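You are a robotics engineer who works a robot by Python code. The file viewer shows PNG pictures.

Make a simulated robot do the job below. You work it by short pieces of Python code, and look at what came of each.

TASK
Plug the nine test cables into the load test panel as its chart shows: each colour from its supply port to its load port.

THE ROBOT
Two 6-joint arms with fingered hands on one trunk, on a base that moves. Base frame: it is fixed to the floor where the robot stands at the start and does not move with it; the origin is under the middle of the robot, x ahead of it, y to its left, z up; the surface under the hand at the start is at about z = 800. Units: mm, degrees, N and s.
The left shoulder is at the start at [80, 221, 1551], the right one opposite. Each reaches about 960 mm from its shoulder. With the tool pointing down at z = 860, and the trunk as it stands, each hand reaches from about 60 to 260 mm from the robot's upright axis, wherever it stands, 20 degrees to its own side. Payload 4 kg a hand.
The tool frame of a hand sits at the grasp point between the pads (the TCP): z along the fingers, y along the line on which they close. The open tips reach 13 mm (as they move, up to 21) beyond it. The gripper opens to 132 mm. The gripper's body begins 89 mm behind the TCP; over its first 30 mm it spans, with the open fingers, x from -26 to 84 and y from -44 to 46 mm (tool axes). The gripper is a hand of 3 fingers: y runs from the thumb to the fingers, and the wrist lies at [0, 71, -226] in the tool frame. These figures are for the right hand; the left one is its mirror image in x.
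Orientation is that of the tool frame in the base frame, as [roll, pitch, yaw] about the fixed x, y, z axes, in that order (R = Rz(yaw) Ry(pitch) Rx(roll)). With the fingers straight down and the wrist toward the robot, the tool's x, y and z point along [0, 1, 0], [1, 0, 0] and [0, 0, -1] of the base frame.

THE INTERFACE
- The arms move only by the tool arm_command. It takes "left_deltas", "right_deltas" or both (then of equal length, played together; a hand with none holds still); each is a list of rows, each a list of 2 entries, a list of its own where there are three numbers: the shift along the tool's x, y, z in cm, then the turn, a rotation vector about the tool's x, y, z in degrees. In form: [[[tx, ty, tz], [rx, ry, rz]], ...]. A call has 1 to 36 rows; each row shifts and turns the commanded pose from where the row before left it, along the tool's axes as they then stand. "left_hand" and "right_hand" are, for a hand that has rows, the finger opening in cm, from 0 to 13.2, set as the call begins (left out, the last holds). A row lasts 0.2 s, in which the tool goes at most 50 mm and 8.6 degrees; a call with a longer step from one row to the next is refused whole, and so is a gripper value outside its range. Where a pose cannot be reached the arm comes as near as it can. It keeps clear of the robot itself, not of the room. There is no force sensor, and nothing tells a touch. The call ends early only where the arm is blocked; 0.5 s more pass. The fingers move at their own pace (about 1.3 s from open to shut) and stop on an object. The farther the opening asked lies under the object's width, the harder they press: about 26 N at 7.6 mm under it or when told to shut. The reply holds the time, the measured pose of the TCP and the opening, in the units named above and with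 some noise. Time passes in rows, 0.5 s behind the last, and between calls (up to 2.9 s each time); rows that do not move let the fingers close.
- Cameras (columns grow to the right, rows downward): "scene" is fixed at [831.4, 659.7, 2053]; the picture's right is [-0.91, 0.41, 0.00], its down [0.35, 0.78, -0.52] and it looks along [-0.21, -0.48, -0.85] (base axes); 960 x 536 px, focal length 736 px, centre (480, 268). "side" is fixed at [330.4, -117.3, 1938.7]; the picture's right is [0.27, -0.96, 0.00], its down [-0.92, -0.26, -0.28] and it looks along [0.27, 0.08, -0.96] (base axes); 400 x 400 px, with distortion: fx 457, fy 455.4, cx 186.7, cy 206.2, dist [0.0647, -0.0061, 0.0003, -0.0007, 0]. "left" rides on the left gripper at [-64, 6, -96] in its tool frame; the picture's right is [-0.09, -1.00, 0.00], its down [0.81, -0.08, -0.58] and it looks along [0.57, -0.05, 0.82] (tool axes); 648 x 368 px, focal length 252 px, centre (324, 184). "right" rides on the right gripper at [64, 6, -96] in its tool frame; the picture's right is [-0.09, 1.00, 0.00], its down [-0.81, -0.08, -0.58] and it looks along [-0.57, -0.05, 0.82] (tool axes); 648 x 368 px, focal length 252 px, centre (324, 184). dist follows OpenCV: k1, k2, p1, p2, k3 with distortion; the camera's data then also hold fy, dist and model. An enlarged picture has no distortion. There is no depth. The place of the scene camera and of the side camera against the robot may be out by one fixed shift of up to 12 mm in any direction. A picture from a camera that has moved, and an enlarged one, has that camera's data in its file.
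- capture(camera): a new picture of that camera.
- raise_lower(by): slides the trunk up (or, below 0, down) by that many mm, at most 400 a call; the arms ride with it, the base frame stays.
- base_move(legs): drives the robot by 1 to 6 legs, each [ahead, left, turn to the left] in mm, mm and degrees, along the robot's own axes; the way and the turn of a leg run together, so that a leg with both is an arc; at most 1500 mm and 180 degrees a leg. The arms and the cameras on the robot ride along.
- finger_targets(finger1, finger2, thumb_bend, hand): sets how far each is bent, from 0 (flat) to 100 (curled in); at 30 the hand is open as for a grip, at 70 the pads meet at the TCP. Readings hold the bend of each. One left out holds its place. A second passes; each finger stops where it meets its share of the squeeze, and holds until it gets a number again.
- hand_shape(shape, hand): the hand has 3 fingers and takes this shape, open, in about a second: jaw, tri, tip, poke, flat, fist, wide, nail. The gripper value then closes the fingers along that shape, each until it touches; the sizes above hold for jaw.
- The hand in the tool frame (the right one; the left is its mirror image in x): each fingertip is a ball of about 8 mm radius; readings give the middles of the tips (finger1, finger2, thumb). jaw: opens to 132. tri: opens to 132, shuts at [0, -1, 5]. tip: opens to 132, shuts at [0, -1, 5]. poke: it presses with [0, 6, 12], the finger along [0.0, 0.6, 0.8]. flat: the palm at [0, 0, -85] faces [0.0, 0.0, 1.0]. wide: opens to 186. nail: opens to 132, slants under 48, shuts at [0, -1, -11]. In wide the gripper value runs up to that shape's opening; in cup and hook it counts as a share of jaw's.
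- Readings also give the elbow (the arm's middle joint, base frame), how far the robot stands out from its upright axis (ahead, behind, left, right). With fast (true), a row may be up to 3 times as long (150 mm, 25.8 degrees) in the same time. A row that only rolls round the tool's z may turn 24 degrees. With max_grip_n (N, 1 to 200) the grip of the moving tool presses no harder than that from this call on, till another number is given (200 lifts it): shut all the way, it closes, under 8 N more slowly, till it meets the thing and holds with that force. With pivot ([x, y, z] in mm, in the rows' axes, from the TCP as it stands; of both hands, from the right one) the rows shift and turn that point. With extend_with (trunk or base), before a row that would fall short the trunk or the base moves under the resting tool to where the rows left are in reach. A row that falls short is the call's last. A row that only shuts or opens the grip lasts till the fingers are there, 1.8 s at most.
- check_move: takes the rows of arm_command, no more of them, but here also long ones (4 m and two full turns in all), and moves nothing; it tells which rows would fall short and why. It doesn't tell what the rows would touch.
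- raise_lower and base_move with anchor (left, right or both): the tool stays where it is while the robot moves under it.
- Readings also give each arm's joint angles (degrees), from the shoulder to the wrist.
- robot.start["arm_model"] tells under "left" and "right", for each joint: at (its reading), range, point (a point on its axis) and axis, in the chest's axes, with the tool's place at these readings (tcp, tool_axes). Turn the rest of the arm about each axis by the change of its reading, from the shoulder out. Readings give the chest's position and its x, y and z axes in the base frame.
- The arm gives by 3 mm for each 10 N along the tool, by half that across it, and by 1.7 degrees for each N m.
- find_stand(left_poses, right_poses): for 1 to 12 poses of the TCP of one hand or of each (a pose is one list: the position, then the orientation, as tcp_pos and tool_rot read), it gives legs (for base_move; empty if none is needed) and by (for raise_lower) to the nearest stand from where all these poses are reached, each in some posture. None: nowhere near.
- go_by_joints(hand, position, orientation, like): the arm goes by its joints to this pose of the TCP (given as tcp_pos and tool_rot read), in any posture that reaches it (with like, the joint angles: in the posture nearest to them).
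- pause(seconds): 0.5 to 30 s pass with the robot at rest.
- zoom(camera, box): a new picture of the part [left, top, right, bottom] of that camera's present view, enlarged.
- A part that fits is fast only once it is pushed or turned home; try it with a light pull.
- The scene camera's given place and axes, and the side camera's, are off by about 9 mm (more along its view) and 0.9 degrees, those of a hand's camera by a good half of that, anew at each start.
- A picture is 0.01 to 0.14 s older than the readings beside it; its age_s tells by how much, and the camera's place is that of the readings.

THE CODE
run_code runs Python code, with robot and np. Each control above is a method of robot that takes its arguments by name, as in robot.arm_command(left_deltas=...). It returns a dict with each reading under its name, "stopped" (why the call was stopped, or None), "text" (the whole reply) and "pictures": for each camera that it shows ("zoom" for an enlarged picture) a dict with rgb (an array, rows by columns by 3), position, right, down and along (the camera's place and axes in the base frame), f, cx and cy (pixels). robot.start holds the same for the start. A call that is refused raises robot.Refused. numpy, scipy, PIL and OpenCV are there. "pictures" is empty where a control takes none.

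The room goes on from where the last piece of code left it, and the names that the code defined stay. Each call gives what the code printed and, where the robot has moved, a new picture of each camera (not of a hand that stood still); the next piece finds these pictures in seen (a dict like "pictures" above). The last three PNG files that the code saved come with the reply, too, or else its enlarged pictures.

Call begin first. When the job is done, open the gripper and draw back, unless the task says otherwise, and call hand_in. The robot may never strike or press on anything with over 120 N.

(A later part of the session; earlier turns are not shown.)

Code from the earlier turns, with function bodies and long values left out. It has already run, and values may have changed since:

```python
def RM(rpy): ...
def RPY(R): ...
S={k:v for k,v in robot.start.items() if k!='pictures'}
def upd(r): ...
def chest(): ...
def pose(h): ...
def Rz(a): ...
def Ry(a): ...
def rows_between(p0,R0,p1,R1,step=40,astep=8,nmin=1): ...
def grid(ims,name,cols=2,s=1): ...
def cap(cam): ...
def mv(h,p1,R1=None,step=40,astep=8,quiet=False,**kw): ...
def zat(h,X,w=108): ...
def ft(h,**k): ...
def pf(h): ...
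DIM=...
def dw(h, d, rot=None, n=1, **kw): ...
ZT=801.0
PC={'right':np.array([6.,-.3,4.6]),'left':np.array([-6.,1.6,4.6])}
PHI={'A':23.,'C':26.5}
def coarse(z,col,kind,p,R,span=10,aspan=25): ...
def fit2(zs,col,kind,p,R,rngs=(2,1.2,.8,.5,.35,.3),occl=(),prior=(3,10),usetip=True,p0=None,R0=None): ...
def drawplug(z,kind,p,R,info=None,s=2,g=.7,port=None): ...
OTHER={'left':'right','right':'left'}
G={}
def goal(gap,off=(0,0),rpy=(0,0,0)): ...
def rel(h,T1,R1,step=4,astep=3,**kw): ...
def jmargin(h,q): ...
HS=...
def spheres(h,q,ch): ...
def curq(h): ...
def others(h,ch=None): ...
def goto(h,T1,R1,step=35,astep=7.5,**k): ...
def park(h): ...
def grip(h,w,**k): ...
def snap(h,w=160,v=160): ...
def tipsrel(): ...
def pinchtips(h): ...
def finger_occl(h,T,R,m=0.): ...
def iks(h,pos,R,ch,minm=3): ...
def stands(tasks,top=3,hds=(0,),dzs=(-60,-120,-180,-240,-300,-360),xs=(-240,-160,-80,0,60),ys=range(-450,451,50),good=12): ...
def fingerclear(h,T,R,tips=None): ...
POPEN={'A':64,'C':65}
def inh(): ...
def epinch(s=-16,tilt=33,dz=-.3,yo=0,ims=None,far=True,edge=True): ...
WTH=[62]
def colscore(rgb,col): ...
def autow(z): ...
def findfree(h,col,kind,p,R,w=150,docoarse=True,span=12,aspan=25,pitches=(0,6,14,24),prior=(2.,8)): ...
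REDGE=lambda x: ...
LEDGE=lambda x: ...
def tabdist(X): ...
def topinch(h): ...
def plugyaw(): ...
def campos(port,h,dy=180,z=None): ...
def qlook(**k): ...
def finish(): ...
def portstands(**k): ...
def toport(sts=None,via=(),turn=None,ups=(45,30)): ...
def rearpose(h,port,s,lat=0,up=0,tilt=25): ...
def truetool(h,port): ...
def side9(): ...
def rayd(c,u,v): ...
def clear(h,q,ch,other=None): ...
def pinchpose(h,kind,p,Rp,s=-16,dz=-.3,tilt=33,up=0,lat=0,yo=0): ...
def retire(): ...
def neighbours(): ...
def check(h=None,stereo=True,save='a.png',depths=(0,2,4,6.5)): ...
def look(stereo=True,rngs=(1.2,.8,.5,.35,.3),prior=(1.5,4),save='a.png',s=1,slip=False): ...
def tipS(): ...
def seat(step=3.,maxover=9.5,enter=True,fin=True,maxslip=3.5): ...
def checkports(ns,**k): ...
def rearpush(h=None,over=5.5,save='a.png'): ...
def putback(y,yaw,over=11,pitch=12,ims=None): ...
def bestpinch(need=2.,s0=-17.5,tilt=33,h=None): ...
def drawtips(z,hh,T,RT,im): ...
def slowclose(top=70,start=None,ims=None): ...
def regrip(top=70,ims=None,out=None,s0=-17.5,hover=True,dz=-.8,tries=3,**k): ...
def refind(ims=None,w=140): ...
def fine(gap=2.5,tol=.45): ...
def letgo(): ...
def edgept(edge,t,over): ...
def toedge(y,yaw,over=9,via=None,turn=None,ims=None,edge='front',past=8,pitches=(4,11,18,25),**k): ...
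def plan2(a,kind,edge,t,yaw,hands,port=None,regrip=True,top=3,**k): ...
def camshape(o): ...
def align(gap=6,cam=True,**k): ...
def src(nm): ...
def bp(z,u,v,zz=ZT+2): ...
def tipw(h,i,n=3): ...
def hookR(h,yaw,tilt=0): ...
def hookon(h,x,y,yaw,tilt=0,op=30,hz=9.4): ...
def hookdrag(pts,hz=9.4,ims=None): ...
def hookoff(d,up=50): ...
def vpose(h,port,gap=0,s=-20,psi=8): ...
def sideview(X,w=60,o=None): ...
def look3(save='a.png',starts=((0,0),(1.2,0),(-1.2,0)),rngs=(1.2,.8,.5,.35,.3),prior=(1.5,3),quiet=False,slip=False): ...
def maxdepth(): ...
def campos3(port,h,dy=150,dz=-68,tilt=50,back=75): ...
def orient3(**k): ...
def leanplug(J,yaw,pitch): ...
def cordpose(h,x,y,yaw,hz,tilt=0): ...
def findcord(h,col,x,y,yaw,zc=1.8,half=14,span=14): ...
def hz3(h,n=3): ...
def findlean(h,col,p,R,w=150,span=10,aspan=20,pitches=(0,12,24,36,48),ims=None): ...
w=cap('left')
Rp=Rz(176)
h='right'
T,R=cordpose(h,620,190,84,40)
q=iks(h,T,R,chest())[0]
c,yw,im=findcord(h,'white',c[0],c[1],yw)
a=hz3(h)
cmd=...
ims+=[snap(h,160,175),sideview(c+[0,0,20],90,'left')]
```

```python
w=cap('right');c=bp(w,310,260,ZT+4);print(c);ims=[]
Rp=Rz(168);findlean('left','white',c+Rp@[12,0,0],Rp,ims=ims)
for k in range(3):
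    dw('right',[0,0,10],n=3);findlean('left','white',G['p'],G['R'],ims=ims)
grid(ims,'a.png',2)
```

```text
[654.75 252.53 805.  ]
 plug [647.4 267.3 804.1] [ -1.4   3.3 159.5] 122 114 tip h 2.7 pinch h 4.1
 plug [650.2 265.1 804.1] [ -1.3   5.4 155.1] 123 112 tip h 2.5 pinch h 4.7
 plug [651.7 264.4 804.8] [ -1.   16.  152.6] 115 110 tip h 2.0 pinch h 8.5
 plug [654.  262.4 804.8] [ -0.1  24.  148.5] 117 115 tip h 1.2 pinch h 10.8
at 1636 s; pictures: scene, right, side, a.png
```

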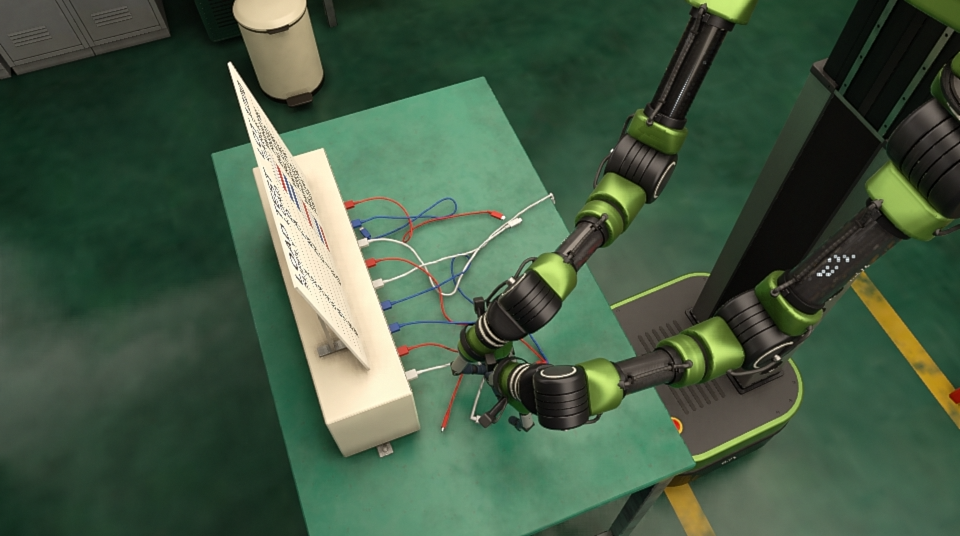

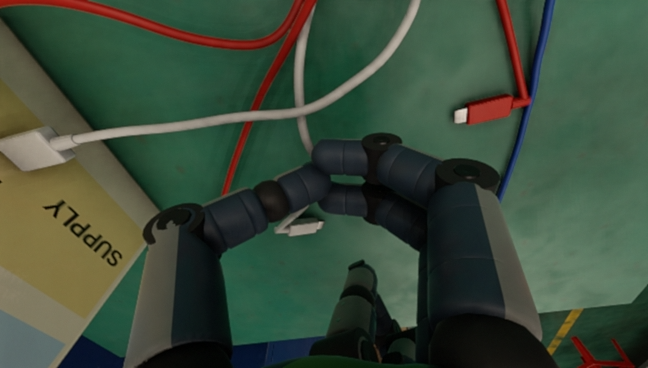

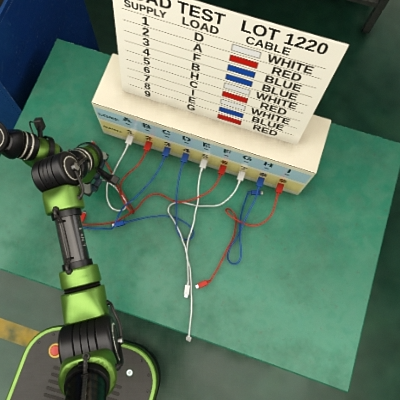

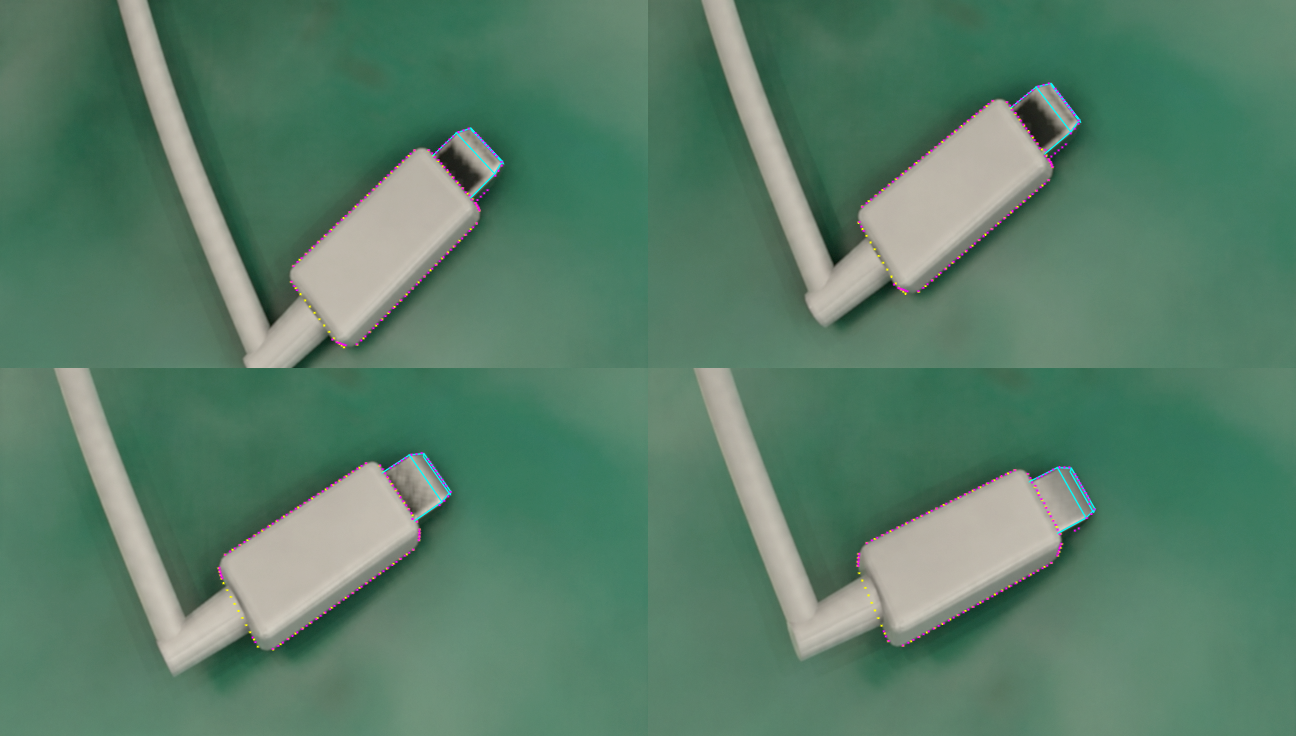

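```python
dw('right',[0,0,12],n=3);ims=[];findlean('left','white',G['p'],G['R'],ims=ims)
def handgap(h,T,R):
    ch=chest();s=iks(h,T,R,ch,1)
    if not s: return None
    o=OTHER[h];X,r,_,_=spheres(o,curq(o),ch);X1,r1,_,_=spheres(h,s[0],ch);D=np.linalg.norm(X1[:,None]-X[None],axis=2)-r1[:,None]-r[None];i=np.unravel_index(D.argmin(),D.shape)
    return round(D.min()),tuple(int(v) for v in i),round(jmargin(h,s[0]))
for tl in(33,25,20):
    for yo in(-12,-6,0,6,12):
        T,R=pinchpose('left','C',G['p'],G['R'],s=-17,tilt=tl,yo=yo);print(tl,yo,handgap('left',T,R),np.round(fingerclear('left',T,R),1))
print(PHI,PC,POPEN,S['left_fingertips']);grid(ims,'a.png',1)
```

```text
plug [657.3 259.1 806.4] [  0.3  37.7 144.1] 116 104 tip h 1.4 pinch h 15.8
33 -12 (0, (13, 6), 18) [5.  5.6]
33 -6 (2, (12, 10), 19) [3.9 7. ]
33 0 (1, (12, 11), 21) [2.8 8.4]
33 6 (2, (12, 11), 23) [1.8 9.8]
33 12 (5, (12, 11), 21) [ 0.6 10.9]
25 -12 (3, (13, 6), 19) [4.5 5.9]
25 -6 (5, (12, 6), 21) [3.3 7.3]
25 0 (6, (12, 6), 23) [2.2 8.7]
25 6 (7, (12, 11), 25) [ 1.2 10.1]
25 12 (8, (12, 7), 27) [ 0.3 11.4]
20 -12 (6, (12, 6), 20) [4.2 6.2]
20 -6 (5, (12, 6), 22) [3.1 7.5]
20 0 (5, (12, 6), 24) [2.  8.9]
20 6 (7, (12, 6), 26) [ 1.  10.3]
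20 12 (8, (12, 7), 29) [ 0.  11.7]
{'A': 23.0, 'C': 26.5} {'right': array([ 6. , -0.3,  4.6]), 'left': array([-6. ,  1.6,  4.6])} {'A': 64, 'C': 65} [[-11.8, 16.8, 5.9], [11.3, -21.1, -44.1], [-0.1, -18.1, 4.2]]
at 1637 s; pictures: scene, right, side, a.png
```

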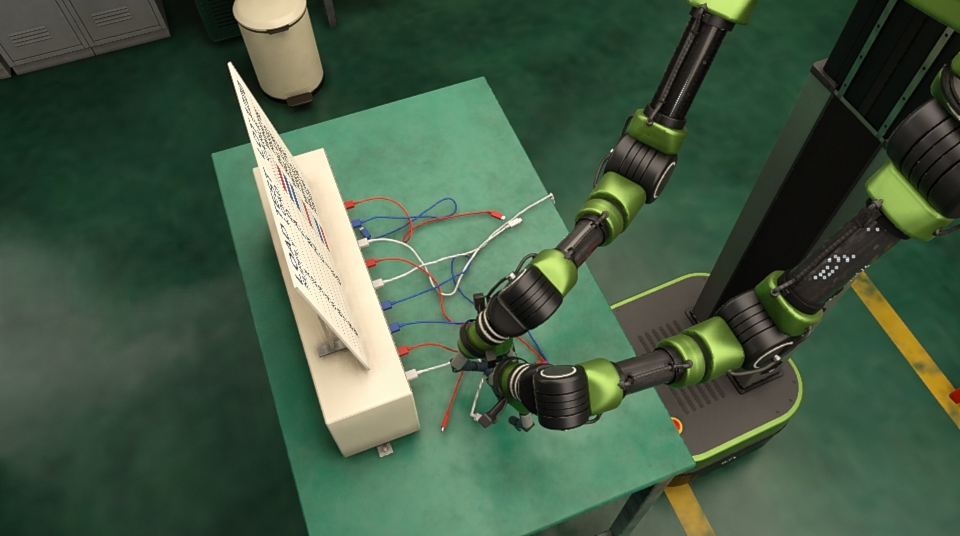

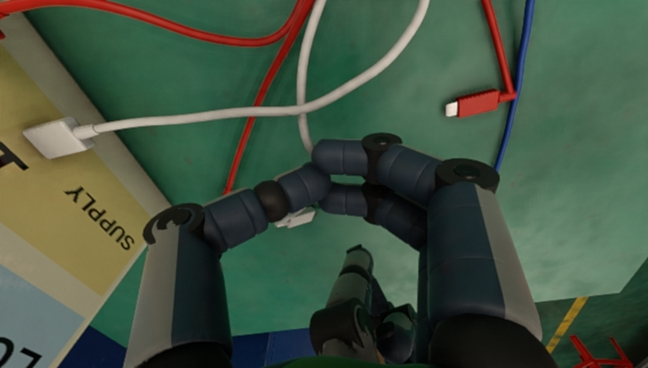

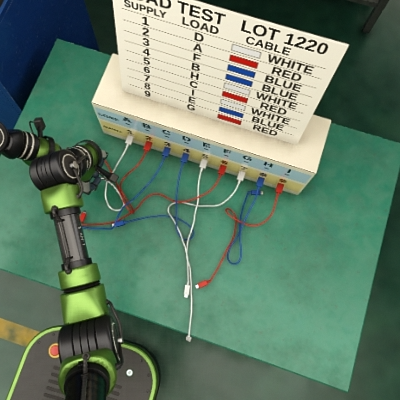

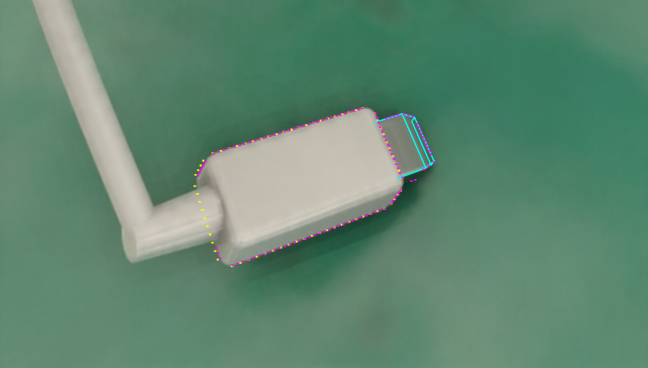

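```python
open('cord3.py','w').write('''
HN=np.array([[12,5,-11,9],[12,32,-21,11],[12,48,-48,12],[12,38,-72,11],[12,30,-94,14],[-12,5,-11,9],[-12,32,-21,11],[-12,48,-48,12],[-12,38,-72,11],[-12,30,-94,14],[0,-6,-12,9.5],[0,-28,-34,11],[0,-52,-50,13],[0,-42,-70,12],[0,-30,-88,15]],float)
def hspheres(h,T,R,nail,ch=None):
    s=iks(h,T,R,ch or chest(),1)
    if not s: return None
    X,r,_,_=spheres(h,s[0],ch or chest());X=X.copy();r=r.copy();m=[1,1,1] if h=='right' else [-1,1,1]
    if nail: X[:15]=(HN[:,:3]*m)@R.T+T;r[:15]=HN[:,3]
    else: X[:15]=((HS[:15,:3]-np.outer(np.r_[4,4,2,0,0,0,0,0,0,0,-4,-4,-2,0,0],[0,1,0]))*m)@R.T+T
    return X,r,s[0]
def pairgap(a,b):
    D=np.linalg.norm(a[0][:,None]-b[0][None],axis=2)-a[1][:,None]-b[1][None];return round(D.min()),tuple(int(v) for v in np.unravel_index(D.argmin(),D.shape))
def cordgap(h,T,R,J,C):
    X,r,_=hspheres(h,T,R,False);P=[];rr=[]
    for i,j in((0,1),(1,2),(10,11),(11,12),(6,7)):
        for t in np.linspace(0,1,5): P.append(X[i]+(X[j]-X[i])*t);rr.append(r[i]+(r[j]-r[i])*t-1)
    P=np.array(P);L=J+np.outer(np.linspace(0,1,20),C-J)
    return round((np.linalg.norm(P[:,None]-L[None],axis=2)-np.array(rr)[:,None]-1.7).min())
''');exec(open('cord3.py').read())
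T2,R2=pose('right');J=G['p']+G['R']@[-36,0,0];C=T2+R2@[-12,0,-2];print(J,C)
T1,R1=pinchpose('left','C',G['p'],G['R'],s=-17,tilt=31,yo=-3);a=hspheres('left',T1,R1,False);print(np.round(a[2]),clear('left',a[2],chest())[:2])
for dy in(0,20,35,50,65):
    Tn=J+Rz(dy)@(T2-J);Rn=Rz(dy)@R2;b=hspheres('right',Tn,Rn,True)
    print(dy,np.round(Tn),pairgap(a,b),cordgap('left',T1,R1,J,J+Rz(dy)@(C-J)),np.round(clear('right',b[2],chest())[:2]),round(jmargin('right',b[2])))
```

```text
[680.39 242.38 828.4 ] [628.36 201.07 857.66]
[ -3.  35.   0.  53.  46. -95.  76.] (np.float64(4.5111621790970275), np.float64(30.81907669993346))
0 [626. 189. 856.] (2, (12, 5)) -10 [40. 73.] 35
20 [648. 174. 856.] (2, (12, 5)) 2 [40. 52.] 10
Traceback (most recent call last):
  File "code225", line 23, in <module>
    print(dy,np.round(Tn),pairgap(a,b),cordgap('left',T1,R1,J,J+Rz(dy)@(C-J)),np.round(clear('right',b[2],chest())[:2]),round(jmargin('right',b[2])))
                          ~~~~~~~^^^^^
TypeError: 'NoneType' object is not subscriptable
at 1637 s; pictures: none, as the robot has not moved
```

```python
Tn=J+Rz(21)@(T2-J)+[0,-3,3];Rn=Rz(21)@R2
mv('right',Tn,Rn,step=4,astep=3,quiet=True)
ims=[];findlean('left','white',G['p'],G['R'],ims=ims)
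def leancheck(h,**k):
    o=OTHER[h];T2,R2=pose(o);J=G['p']+G['R']@[-36,0,0];C=T2+R2@[-12 if o=='right' else 12,0,-2];T1,R1=pinchpose(h,'C',G['p'],G['R'],**k);a=hspheres(h,T1,R1,False)
    if a is None: return None
    return pairgap(a,hspheres(o,T2,R2,True)),cordgap(h,T1,R1,J,C),np.round(fingerclear(h,T1,R1),1),round(jmargin(h,a[2])),round(clear(h,a[2],chest())[1])
for yo in(-12,-6,0,6): print(yo,leancheck('left',s=-17,tilt=30,yo=yo))
T1,R1=pinchpose('left','C',G['p'],G['R'],s=-17,tilt=30,yo=-3)
Tc,Rc=pose('left');rows=list(rows_between(Tc,Rc,T1+[-12,14,30],R1,step=30,astep=8))+list(rows_between(T1+[-12,14,30],R1,T1,R1,step=10,astep=8))
print(robot.check_move(left_deltas=rows)['text'][:600]);grid(ims,'a.png',1)
```

```text
plug [661.9 254.1 806.5] [  0.6  46.4 140.3] 115 112 tip h 0.8 pinch h 17.9
-12 ((10, (12, 5)), 12, array([7. , 7.6]), 19, 48)
-6 ((8, (12, 5)), 8, array([5.6, 9.2]), 20, 44)
0 ((8, (12, 5)), 5, array([ 4.3, 10.8]), 21, 43)
6 ((10, (12, 5)), 2, array([ 3.1, 12.5]), 23, 45)
every row is in reach
left fingertips at the last pose, as now bent (base frame): [[683.0, 259.0, 816.0], [639.0, 243.0, 864.0], [659.0, 231.0, 821.0]]
at 1639 s; pictures: scene, right, side, a.png
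```

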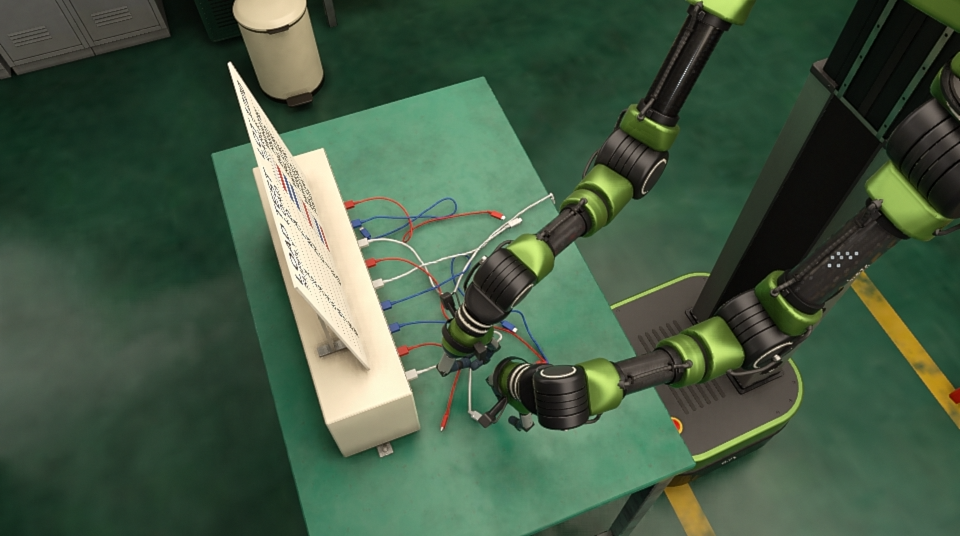

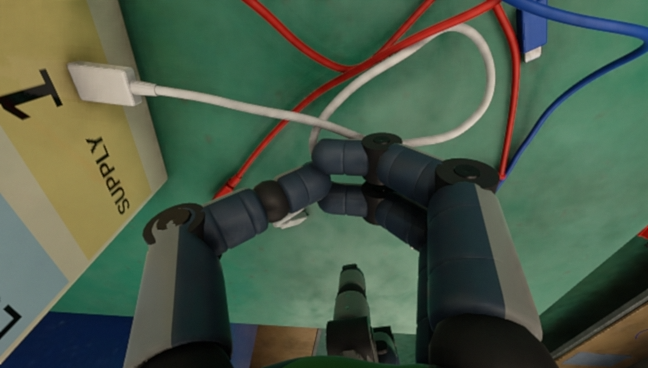

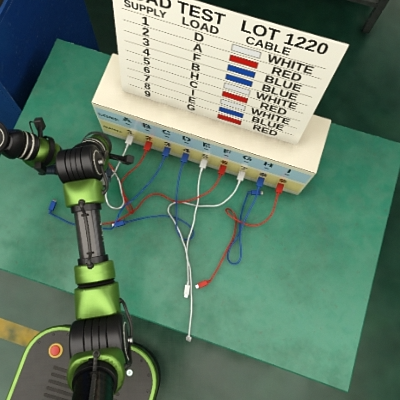

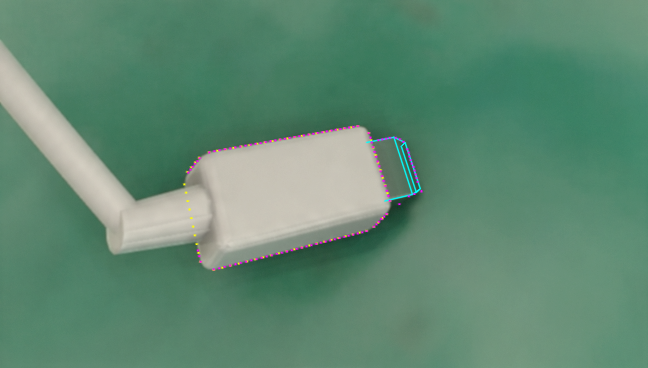

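```python
h='left';G['h']=h
kw=dict(s=-17.5,tilt=31,yo=-4,dz=-.3)
T1,R1=pinchpose(h,'C',G['p'],G['R'],**kw);n=G['R'][:,2]
mv(h,T1+n*26+[0,0,12],R1,step=12,astep=5,quiet=True)
ims=[];findlean(h,'white',G['p'],G['R'],pitches=(40,50),span=6,aspan=10)
T1,R1=pinchpose(h,'C',G['p'],G['R'],**kw);rel(h,T1+G['R'][:,2]*14,R1,step=6)
ims.append(findfree(h,'white','C',G['p'],G['R'],docoarse=False,w=140))
epinch(far=False,ims=ims,**kw);grid(ims,'a.png',2)
```

```text
plug [661.6 254.1 807.2] [  0.4  44.8 140.6] 103 96 tip h 1.6 pinch h 18.2
 plug [661.75 254.26 805.77] [-29.6   39.61 136.22] 71 51 0.045 rear: beyond edge 0.0, above table 20.1
 finger clearance [11.13  0.  ]
Traceback (most recent call last):
  File "code227", line 8, in <module>
    epinch(far=False,ims=ims,**kw);grid(ims,'a.png',2)
    ~~~~~~^^^^^^^^^^^^^^^^^^^^^^^^
RuntimeError: too near the edge
at 1643 s; pictures: scene, left, side, 4902_zoom.png, 4904_zoom.png
```

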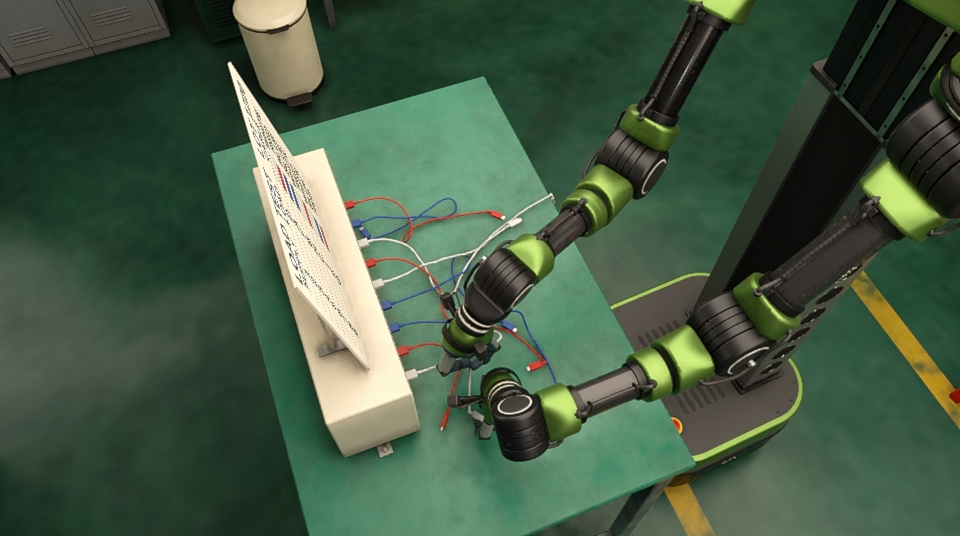

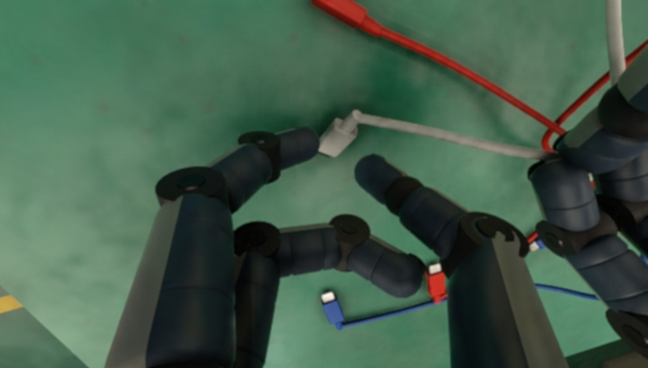

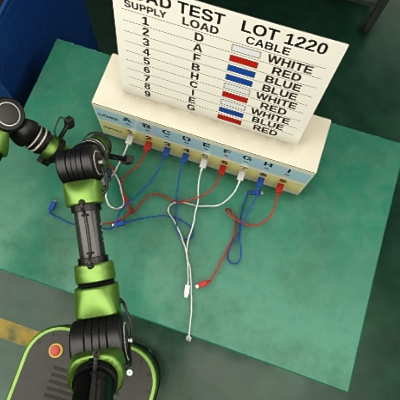

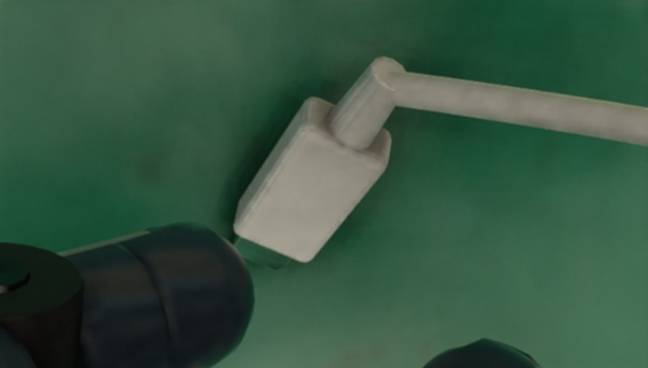

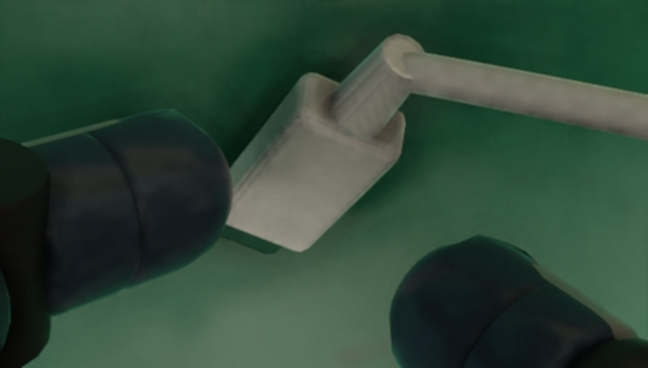

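```python
p0,R0=np.array([661.6,254.1,807.2]),RM([0.4,44.8,140.6])
z=zat(h,p0+R0@[-12,0,0],140);oc=finger_occl(h,*z['T'],m=1);ims=[]
for rngs in((1.2,.8,.5,.35,.3),(2,1.2,.8,.5,.35,.3)):
    p,R,inf=fit2([z],'white','C',p0,R0,rngs=rngs,occl=oc,prior=(1,1.5));print(p,RPY(R),inf['n'],inf['inl'],inf['rms']);ims.append(drawplug(z,'C',p,R,inf,s=1))
ims.append(drawplug(z,'C',p0,R0,None,s=1))
grid(ims,'a.png',2);print(z['rgb'][200,290],z['rgb'][150,265],z['rgb'][100,200],z['rgb'][300,300])
```

```text
[661.62 253.78 807.35] [  0.59  46.25 141.03] 57 46 0.031
[662.84 255.34 806.98] [  0.4   45.88 140.57] 71 67 0.036
[115 114 102] [52 63 54] [26 58 39] [74 96 76]
at 1643 s; pictures: a.png
```

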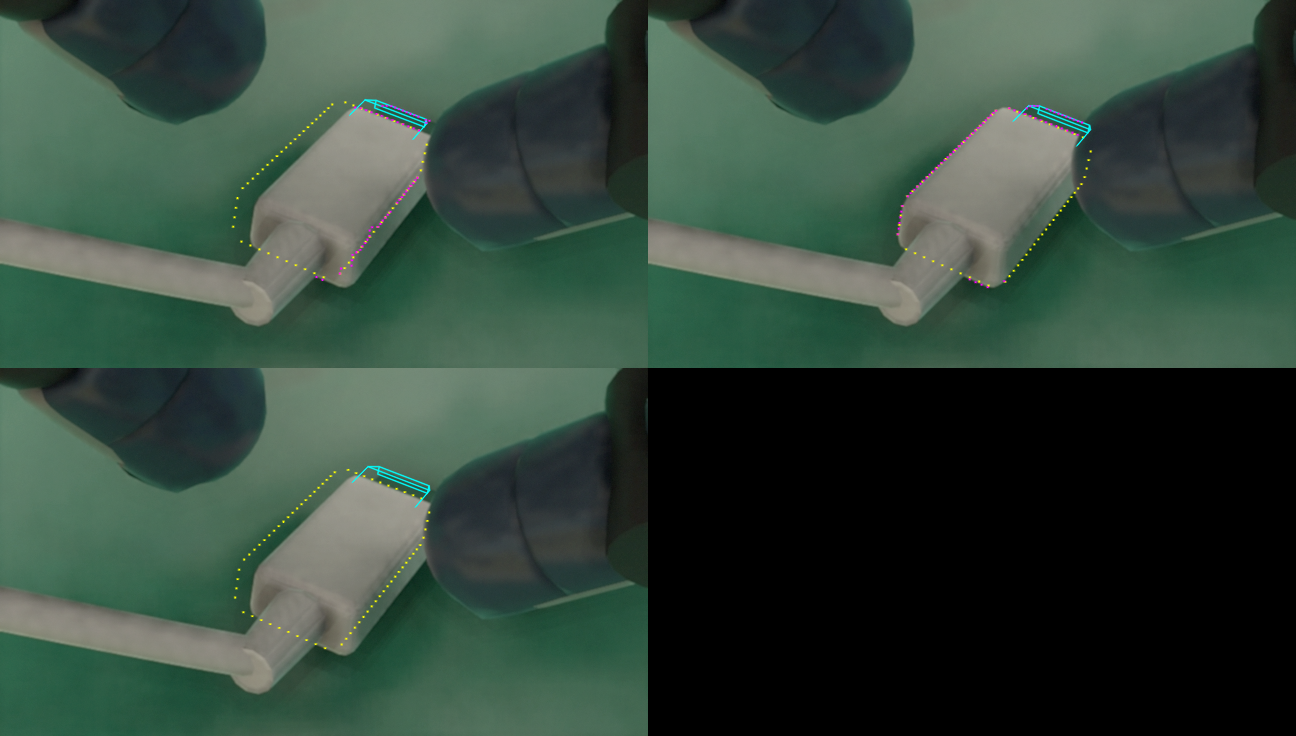

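```python
open('cord4.py','w').write('''
def track(h,p0,R0,w=140,prior=(1.2,1.5),d=1.6):
    col=G['col'];z=zat(h,p0+R0@[-12,0,0],w);oc=finger_occl(h,*z['T'],m=0);best=None;r_,d_=np.array(z['right']),np.array(z['down'])
    for a,b in((0,0),(d,0),(-d,0),(0,d),(0,-d)):
        r=fit2([z],col,'C',p0+r_*a+d_*b,R0,rngs=(1.6,1.1,.8,.5,.35,.3),occl=oc,prior=prior)
        if best is None or r[2]['inl']>best[2]['inl']+1: best=r
    p,R,inf=best;G.update(h=h,p=p,R=R,T=z['T'][0],RT=z['T'][1],z=z,inf=inf)
    print(' plug',np.round(p,1),np.round(RPY(R),1),inf['n'],inf['inl']);return drawplug(z,'C',p,R,inf,s=1)
def closein(h,ims,**kw):
    R0=G['R'].copy()
    for k in range(3):
        T,R=pinchpose(h,'C',G['p'],G['R'],**kw)
        if fingerclear(h,T,R).min()<1: raise RuntimeError('too near the table')
        rel(h,T,R,step=5,astep=4);im=track(h,G['p'],R0)
        if G['inf']['inl']<35: grid(ims+[im],'a.png',2);raise RuntimeError('poor fit')
        T,R=pinchpose(h,'C',G['p'],G['R'],**kw);e=G['R'].T@(T-G['T']);print(' err',np.round(e,1))
        if abs(e[2])<.7 and abs(e[1])<1. and abs(e[0])<1.3: break
        if np.linalg.norm(e)>4.5: grid(ims+[im],'a.png',2);raise RuntimeError('did not get there')
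    ims.append(im);inh();tipsrel()
''');exec(open('cord4.py').read())
ims=[track(h,p0,R0)]
closein(h,ims,**kw)
ims.append(sideview(G['p']+G['R']@[-15,0,0],110,'right'));grid(ims,'a.png',2)
```

```text
plug [662.9 255.4 807.2] [  0.4  45.9 140.6] 74 67
 plug [662.9 254.6 808. ] [  0.9  45.9 140.8] 74 69
 err [-0.  -0.4 -0.2]
 tips in plug frame [-16.1  -17.64  -1.76] [-18.54  19.05   0.71] [65.0, 100.0, 65.0]
at 1644 s; pictures: scene, left, side, a.png
```

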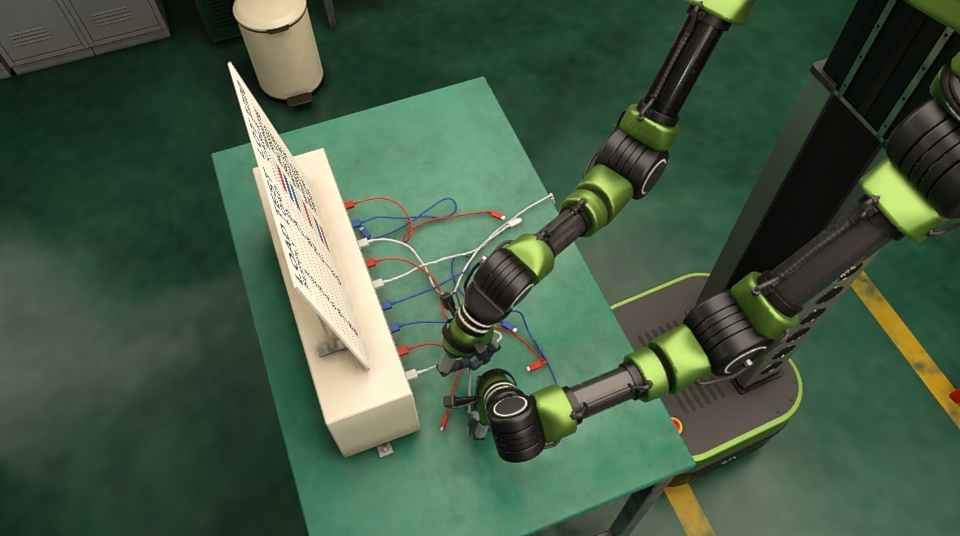

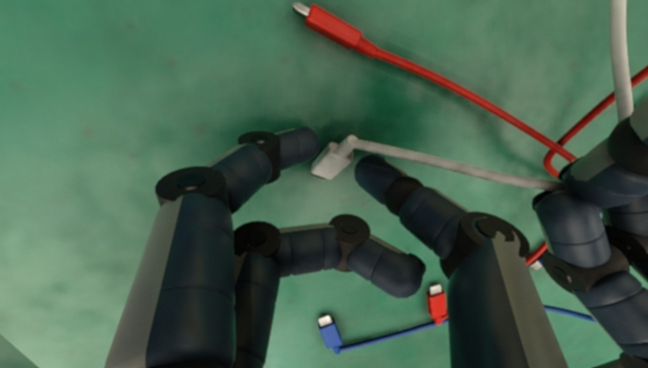

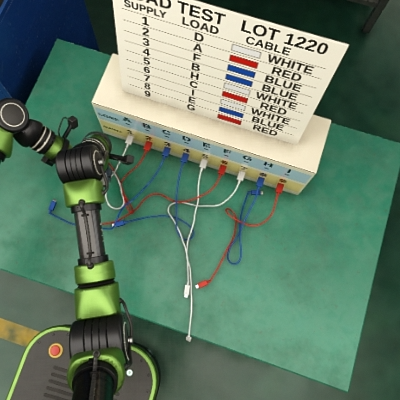

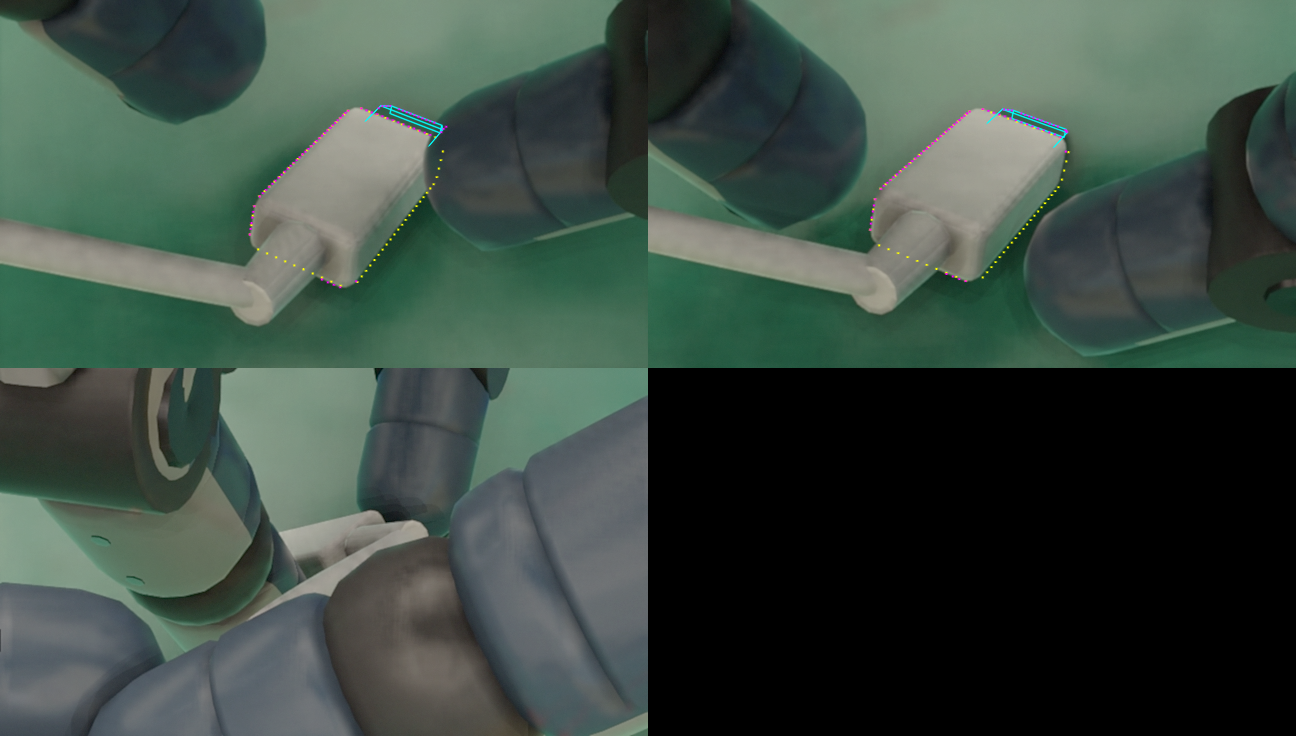

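```python
ims=[]
for b in(66,67,68,69,70):
    ft(h,finger1=b,thumb_bend=b);upd(robot.pause(seconds=.5));pf(h)
    if b>=67: ims.append(snap(h,130,155))
    if S[h+'_grip_width']<7: break
grid(ims,'a.png',2)
```

```text
[66.0, 100.0, 66.0] [[-12.3, 14.7, 6.1], [11.3, -21.1, -44.1], [-0.2, -16.0, 4.0]] 17.9 fingers
[67.0, 100.0, 67.0] [[-11.8, 13.2, 6.3], [11.3, -21.1, -44.1], [0.7, -14.3, 4.4]] 14.3 fingers
[68.0, 100.0, 68.0] [[-12.2, 11.1, 5.0], [11.3, -21.1, -44.1], [0.0, -11.7, 3.7]] 11.1 fingers
[67.0, 100.0, 68.0] [[-11.7, 10.9, 5.9], [11.3, -21.1, -44.1], [0.2, -10.1, 2.5]] 9.9 fingers
[68.0, 100.0, 70.0] [[-12.2, 11.4, 5.8], [11.3, -21.1, -44.1], [0.3, -10.2, 3.6]] 9.4 fingers
at 1652 s; pictures: scene, left, side, a.png
```

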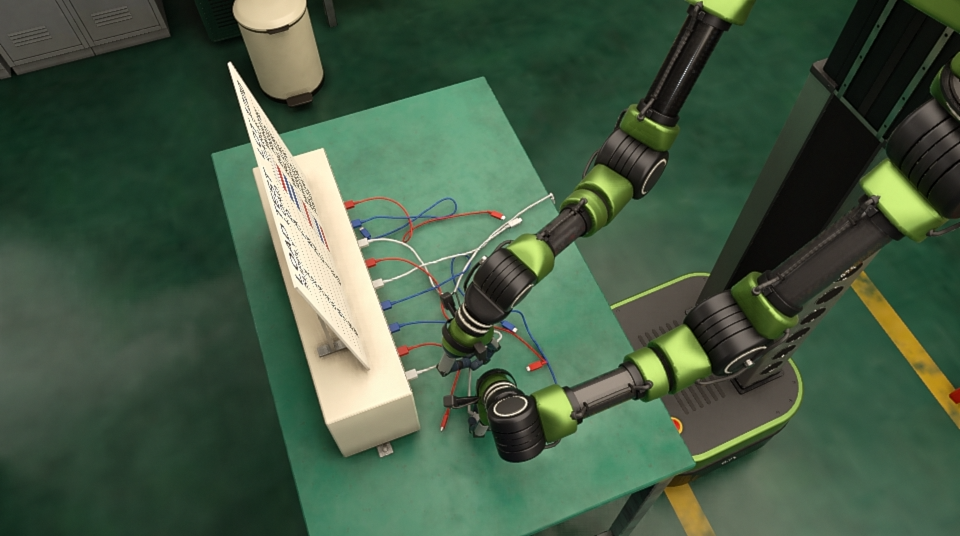

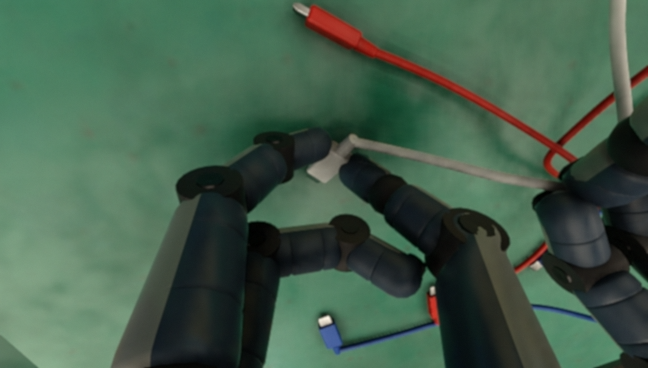

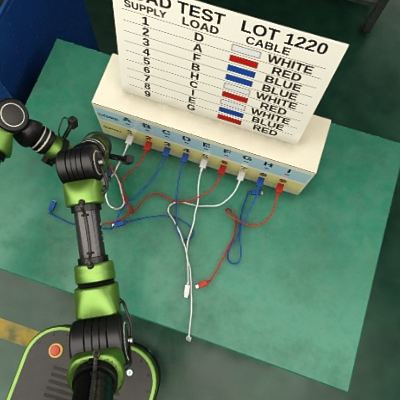

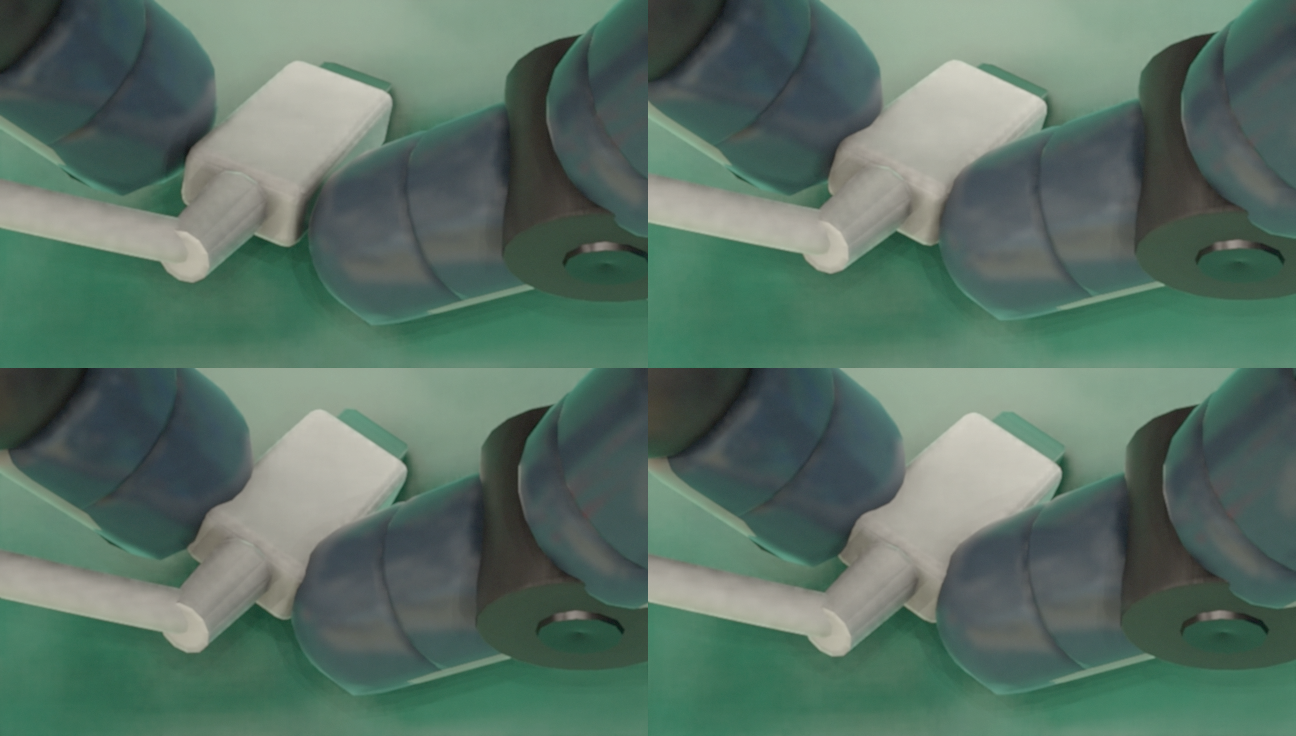

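```python
grip('right',22,max_grip_n=200);dw('right',[0,-15,35],n=4);dw('right',[-30,-90,40],n=4)
ims=[]
a,b=pinchtips(h);m=G['Rt'].T@((a+b)/2-G['pt']);G['pt']=G['pt']+G['Rt']@[0,m[1],0]
dw(h,[-5,-10,35],n=5);refind(ims);pf(h)
park('right')
dw(h,[-30,-20,45],n=5);refind(ims);pf(h);G['port']='D';neighbours();grid(ims,'a.png',2)
print(portstands(top=5))
```

```text
!! None ['right hand out of reach, approached as far as the arm can: row 4 (row 4: joint 6 at its end (1 is at the shoulder); short by 27.0 mm and 1.0 degrees)']
 fit 57 54 turn in hand [13.5 -5.6 -1.4] hand tilt 25 tips [[-18.1, -11.8, -0.6], [-17.0, 12.0, -0.2]]
[67.0, 100.0, 70.0] [[-11.5, 11.7, 7.3], [11.3, -21.1, -44.1], [0.4, -8.7, 3.8]] 9.2 fingers
 fit 58 55 turn in hand [ 0.2 -0.1 -0.1] hand tilt 25 tips [[-18.1, -11.8, -0.5], [-17.0, 12.0, -0.2]]
[67.0, 100.0, 70.0] [[-11.5, 11.7, 7.3], [11.3, -21.1, -44.1], [0.4, -8.7, 3.8]] 9.2 fingers
 thumb line in port frame [[-18.0, 14.0, -1.0], [-27.0, 25.0, 6.0], [-35.0, 36.0, 13.0], [-54.0, 57.0, 29.0]]
[]
at 1663 s; pictures: scene, right, left, side, a.png
```

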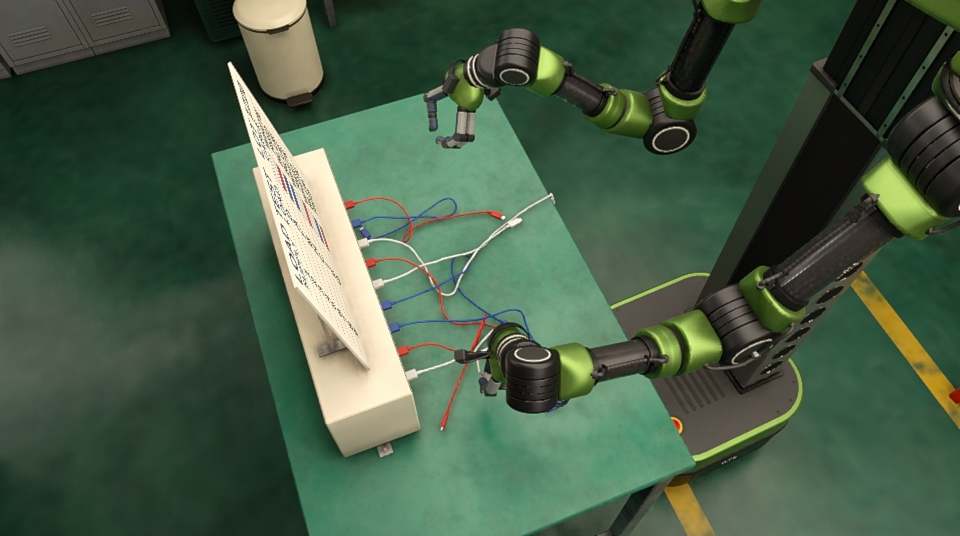

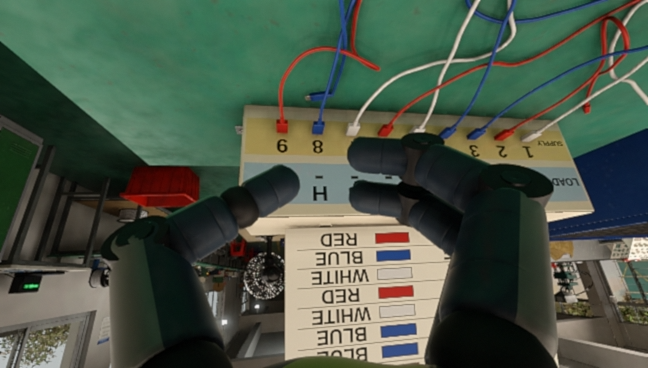

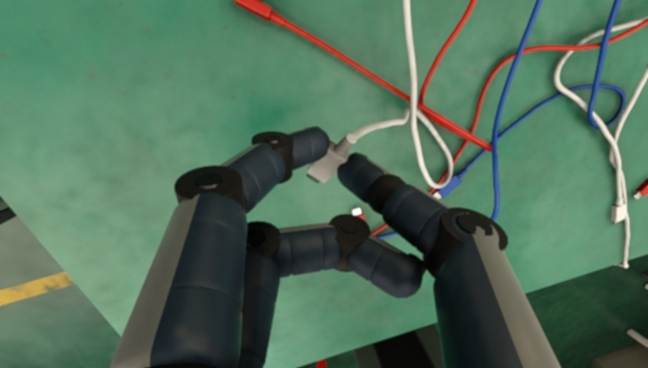

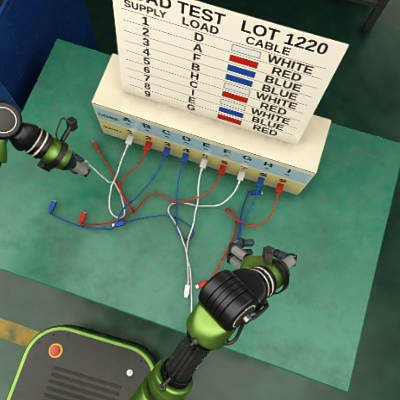

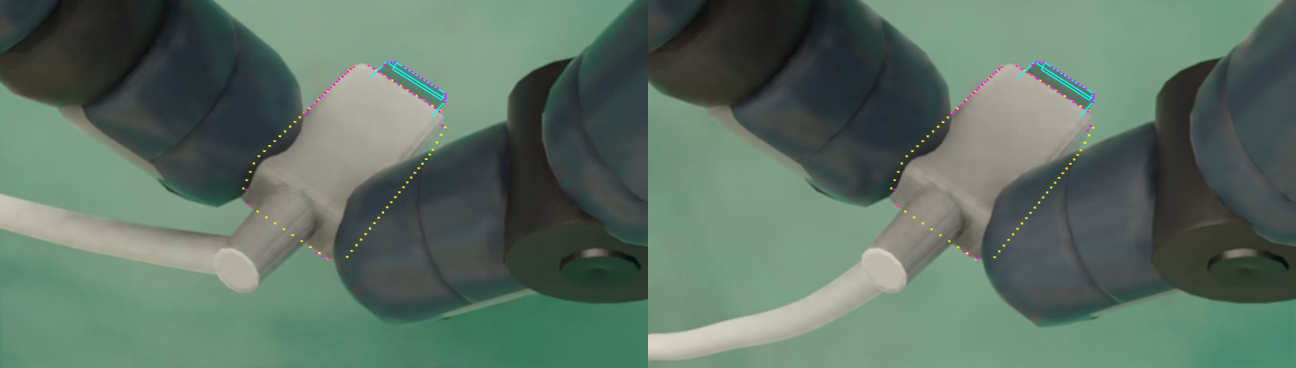

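```python
def fronts():
    h=G['h'];L=HS[:,:3]*([1,1,1] if h=='right' else [-1,1,1]);P=(L-G['pt'])@G['Rt']
    print(' front reach of hand parts (in, left, up):',[(i,round(P[i,0]+HS[i,3],1),round(P[i,1]),round(P[i,2])) for i in(0,1,2,5,6,7,8,9,10,14,15)])
fronts()
for g in(-6.5,-3,0):
    print(g,stands([(h,*goal(40)),(h,*goal(g)),campos(G['port'],h)],top=3))
```

```text
front reach of hand parts (in, left, up): [(0, np.float64(-7.5), -19, 4), (1, np.float64(-7.6), -28, 23), (2, np.float64(-15.7), -34, 55), (5, np.float64(-4.4), -2, 55), (6, np.float64(-11.6), 17, 40), (7, np.float64(-24.3), 38, 41), (8, np.float64(-14.8), -4, 81), (9, np.float64(-22.0), 0, 103), (10, np.float64(-13.3), 25, -5), (14, np.float64(-50.0), 46, 74), (15, np.float64(-45.5), 40, 105)]
-6.5 [((0, 0, 0, -120), 15), ((0, -50, 0, -120), 16), ((0, -100, 0, -120), 16)]
-3 [((0, 0, 0, -120), 16), ((0, -50, 0, -120), 16), ((0, -100, 0, -120), 16)]
0 [((0, 0, 0, -120), 16), ((0, -50, 0, -120), 16), ((0, -100, 0, -120), 16)]
at 1663 s; pictures: none, as the robot has not moved
```

```python
def portstands(**k): h=G['h'];return stands([(h,*goal(40)),(h,*goal(-DIM[G['kind']]['tl']+1)),campos(G['port'],h)],**k)
toport()
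align()
```

```text
to stand (0, -100, 0, -100)
 stand [   1.8  152.5    0.1 -101.9]
 stand [   1.4  -98.4    0.4 -103.1]
 fit 57 51 0.032 shift in hand [ 0.01 -0.26 -0.14] [-0.44  0.28 -0.93] hand tilt 26
 tips in plug frame [-17.9  -11.86  -0.52] [-17.25  12.    -0.  ] [67.0, 100.0, 70.0]
[67.0, 100.0, 70.0] [[-11.5, 11.7, 7.3], [11.3, -21.1, -44.1], [0.4, -8.7, 3.8]] 9.1 fingers
 fit 132 115 0.056 shift in hand [ 1.35  0.29 -0.91] [-0.   -0.91 -0.17] 
 tip rel. port (in,left,up) [-39.56  -1.01   1.68] rpy [-0.45 -0.43 -0.87]
 fit 121 104 0.05 shift in hand [-0.12 -0.02  0.04] [-0.57 -0.29 -0.47] 
 tip rel. port (in,left,up) [-11.48  -0.18   1.2 ] rpy [-0.49 -0.61 -0.47]
 fit 120 107 0.044 shift in hand [ 0.12 -0.04  0.01] [-0.   -0.13 -0.29] 
 tip rel. port (in,left,up) [-5.95 -0.37 -1.08] rpy [-0.27 -0.   -0.2 ]
at 1682 s; pictures: scene, right, left, side, a.png
```

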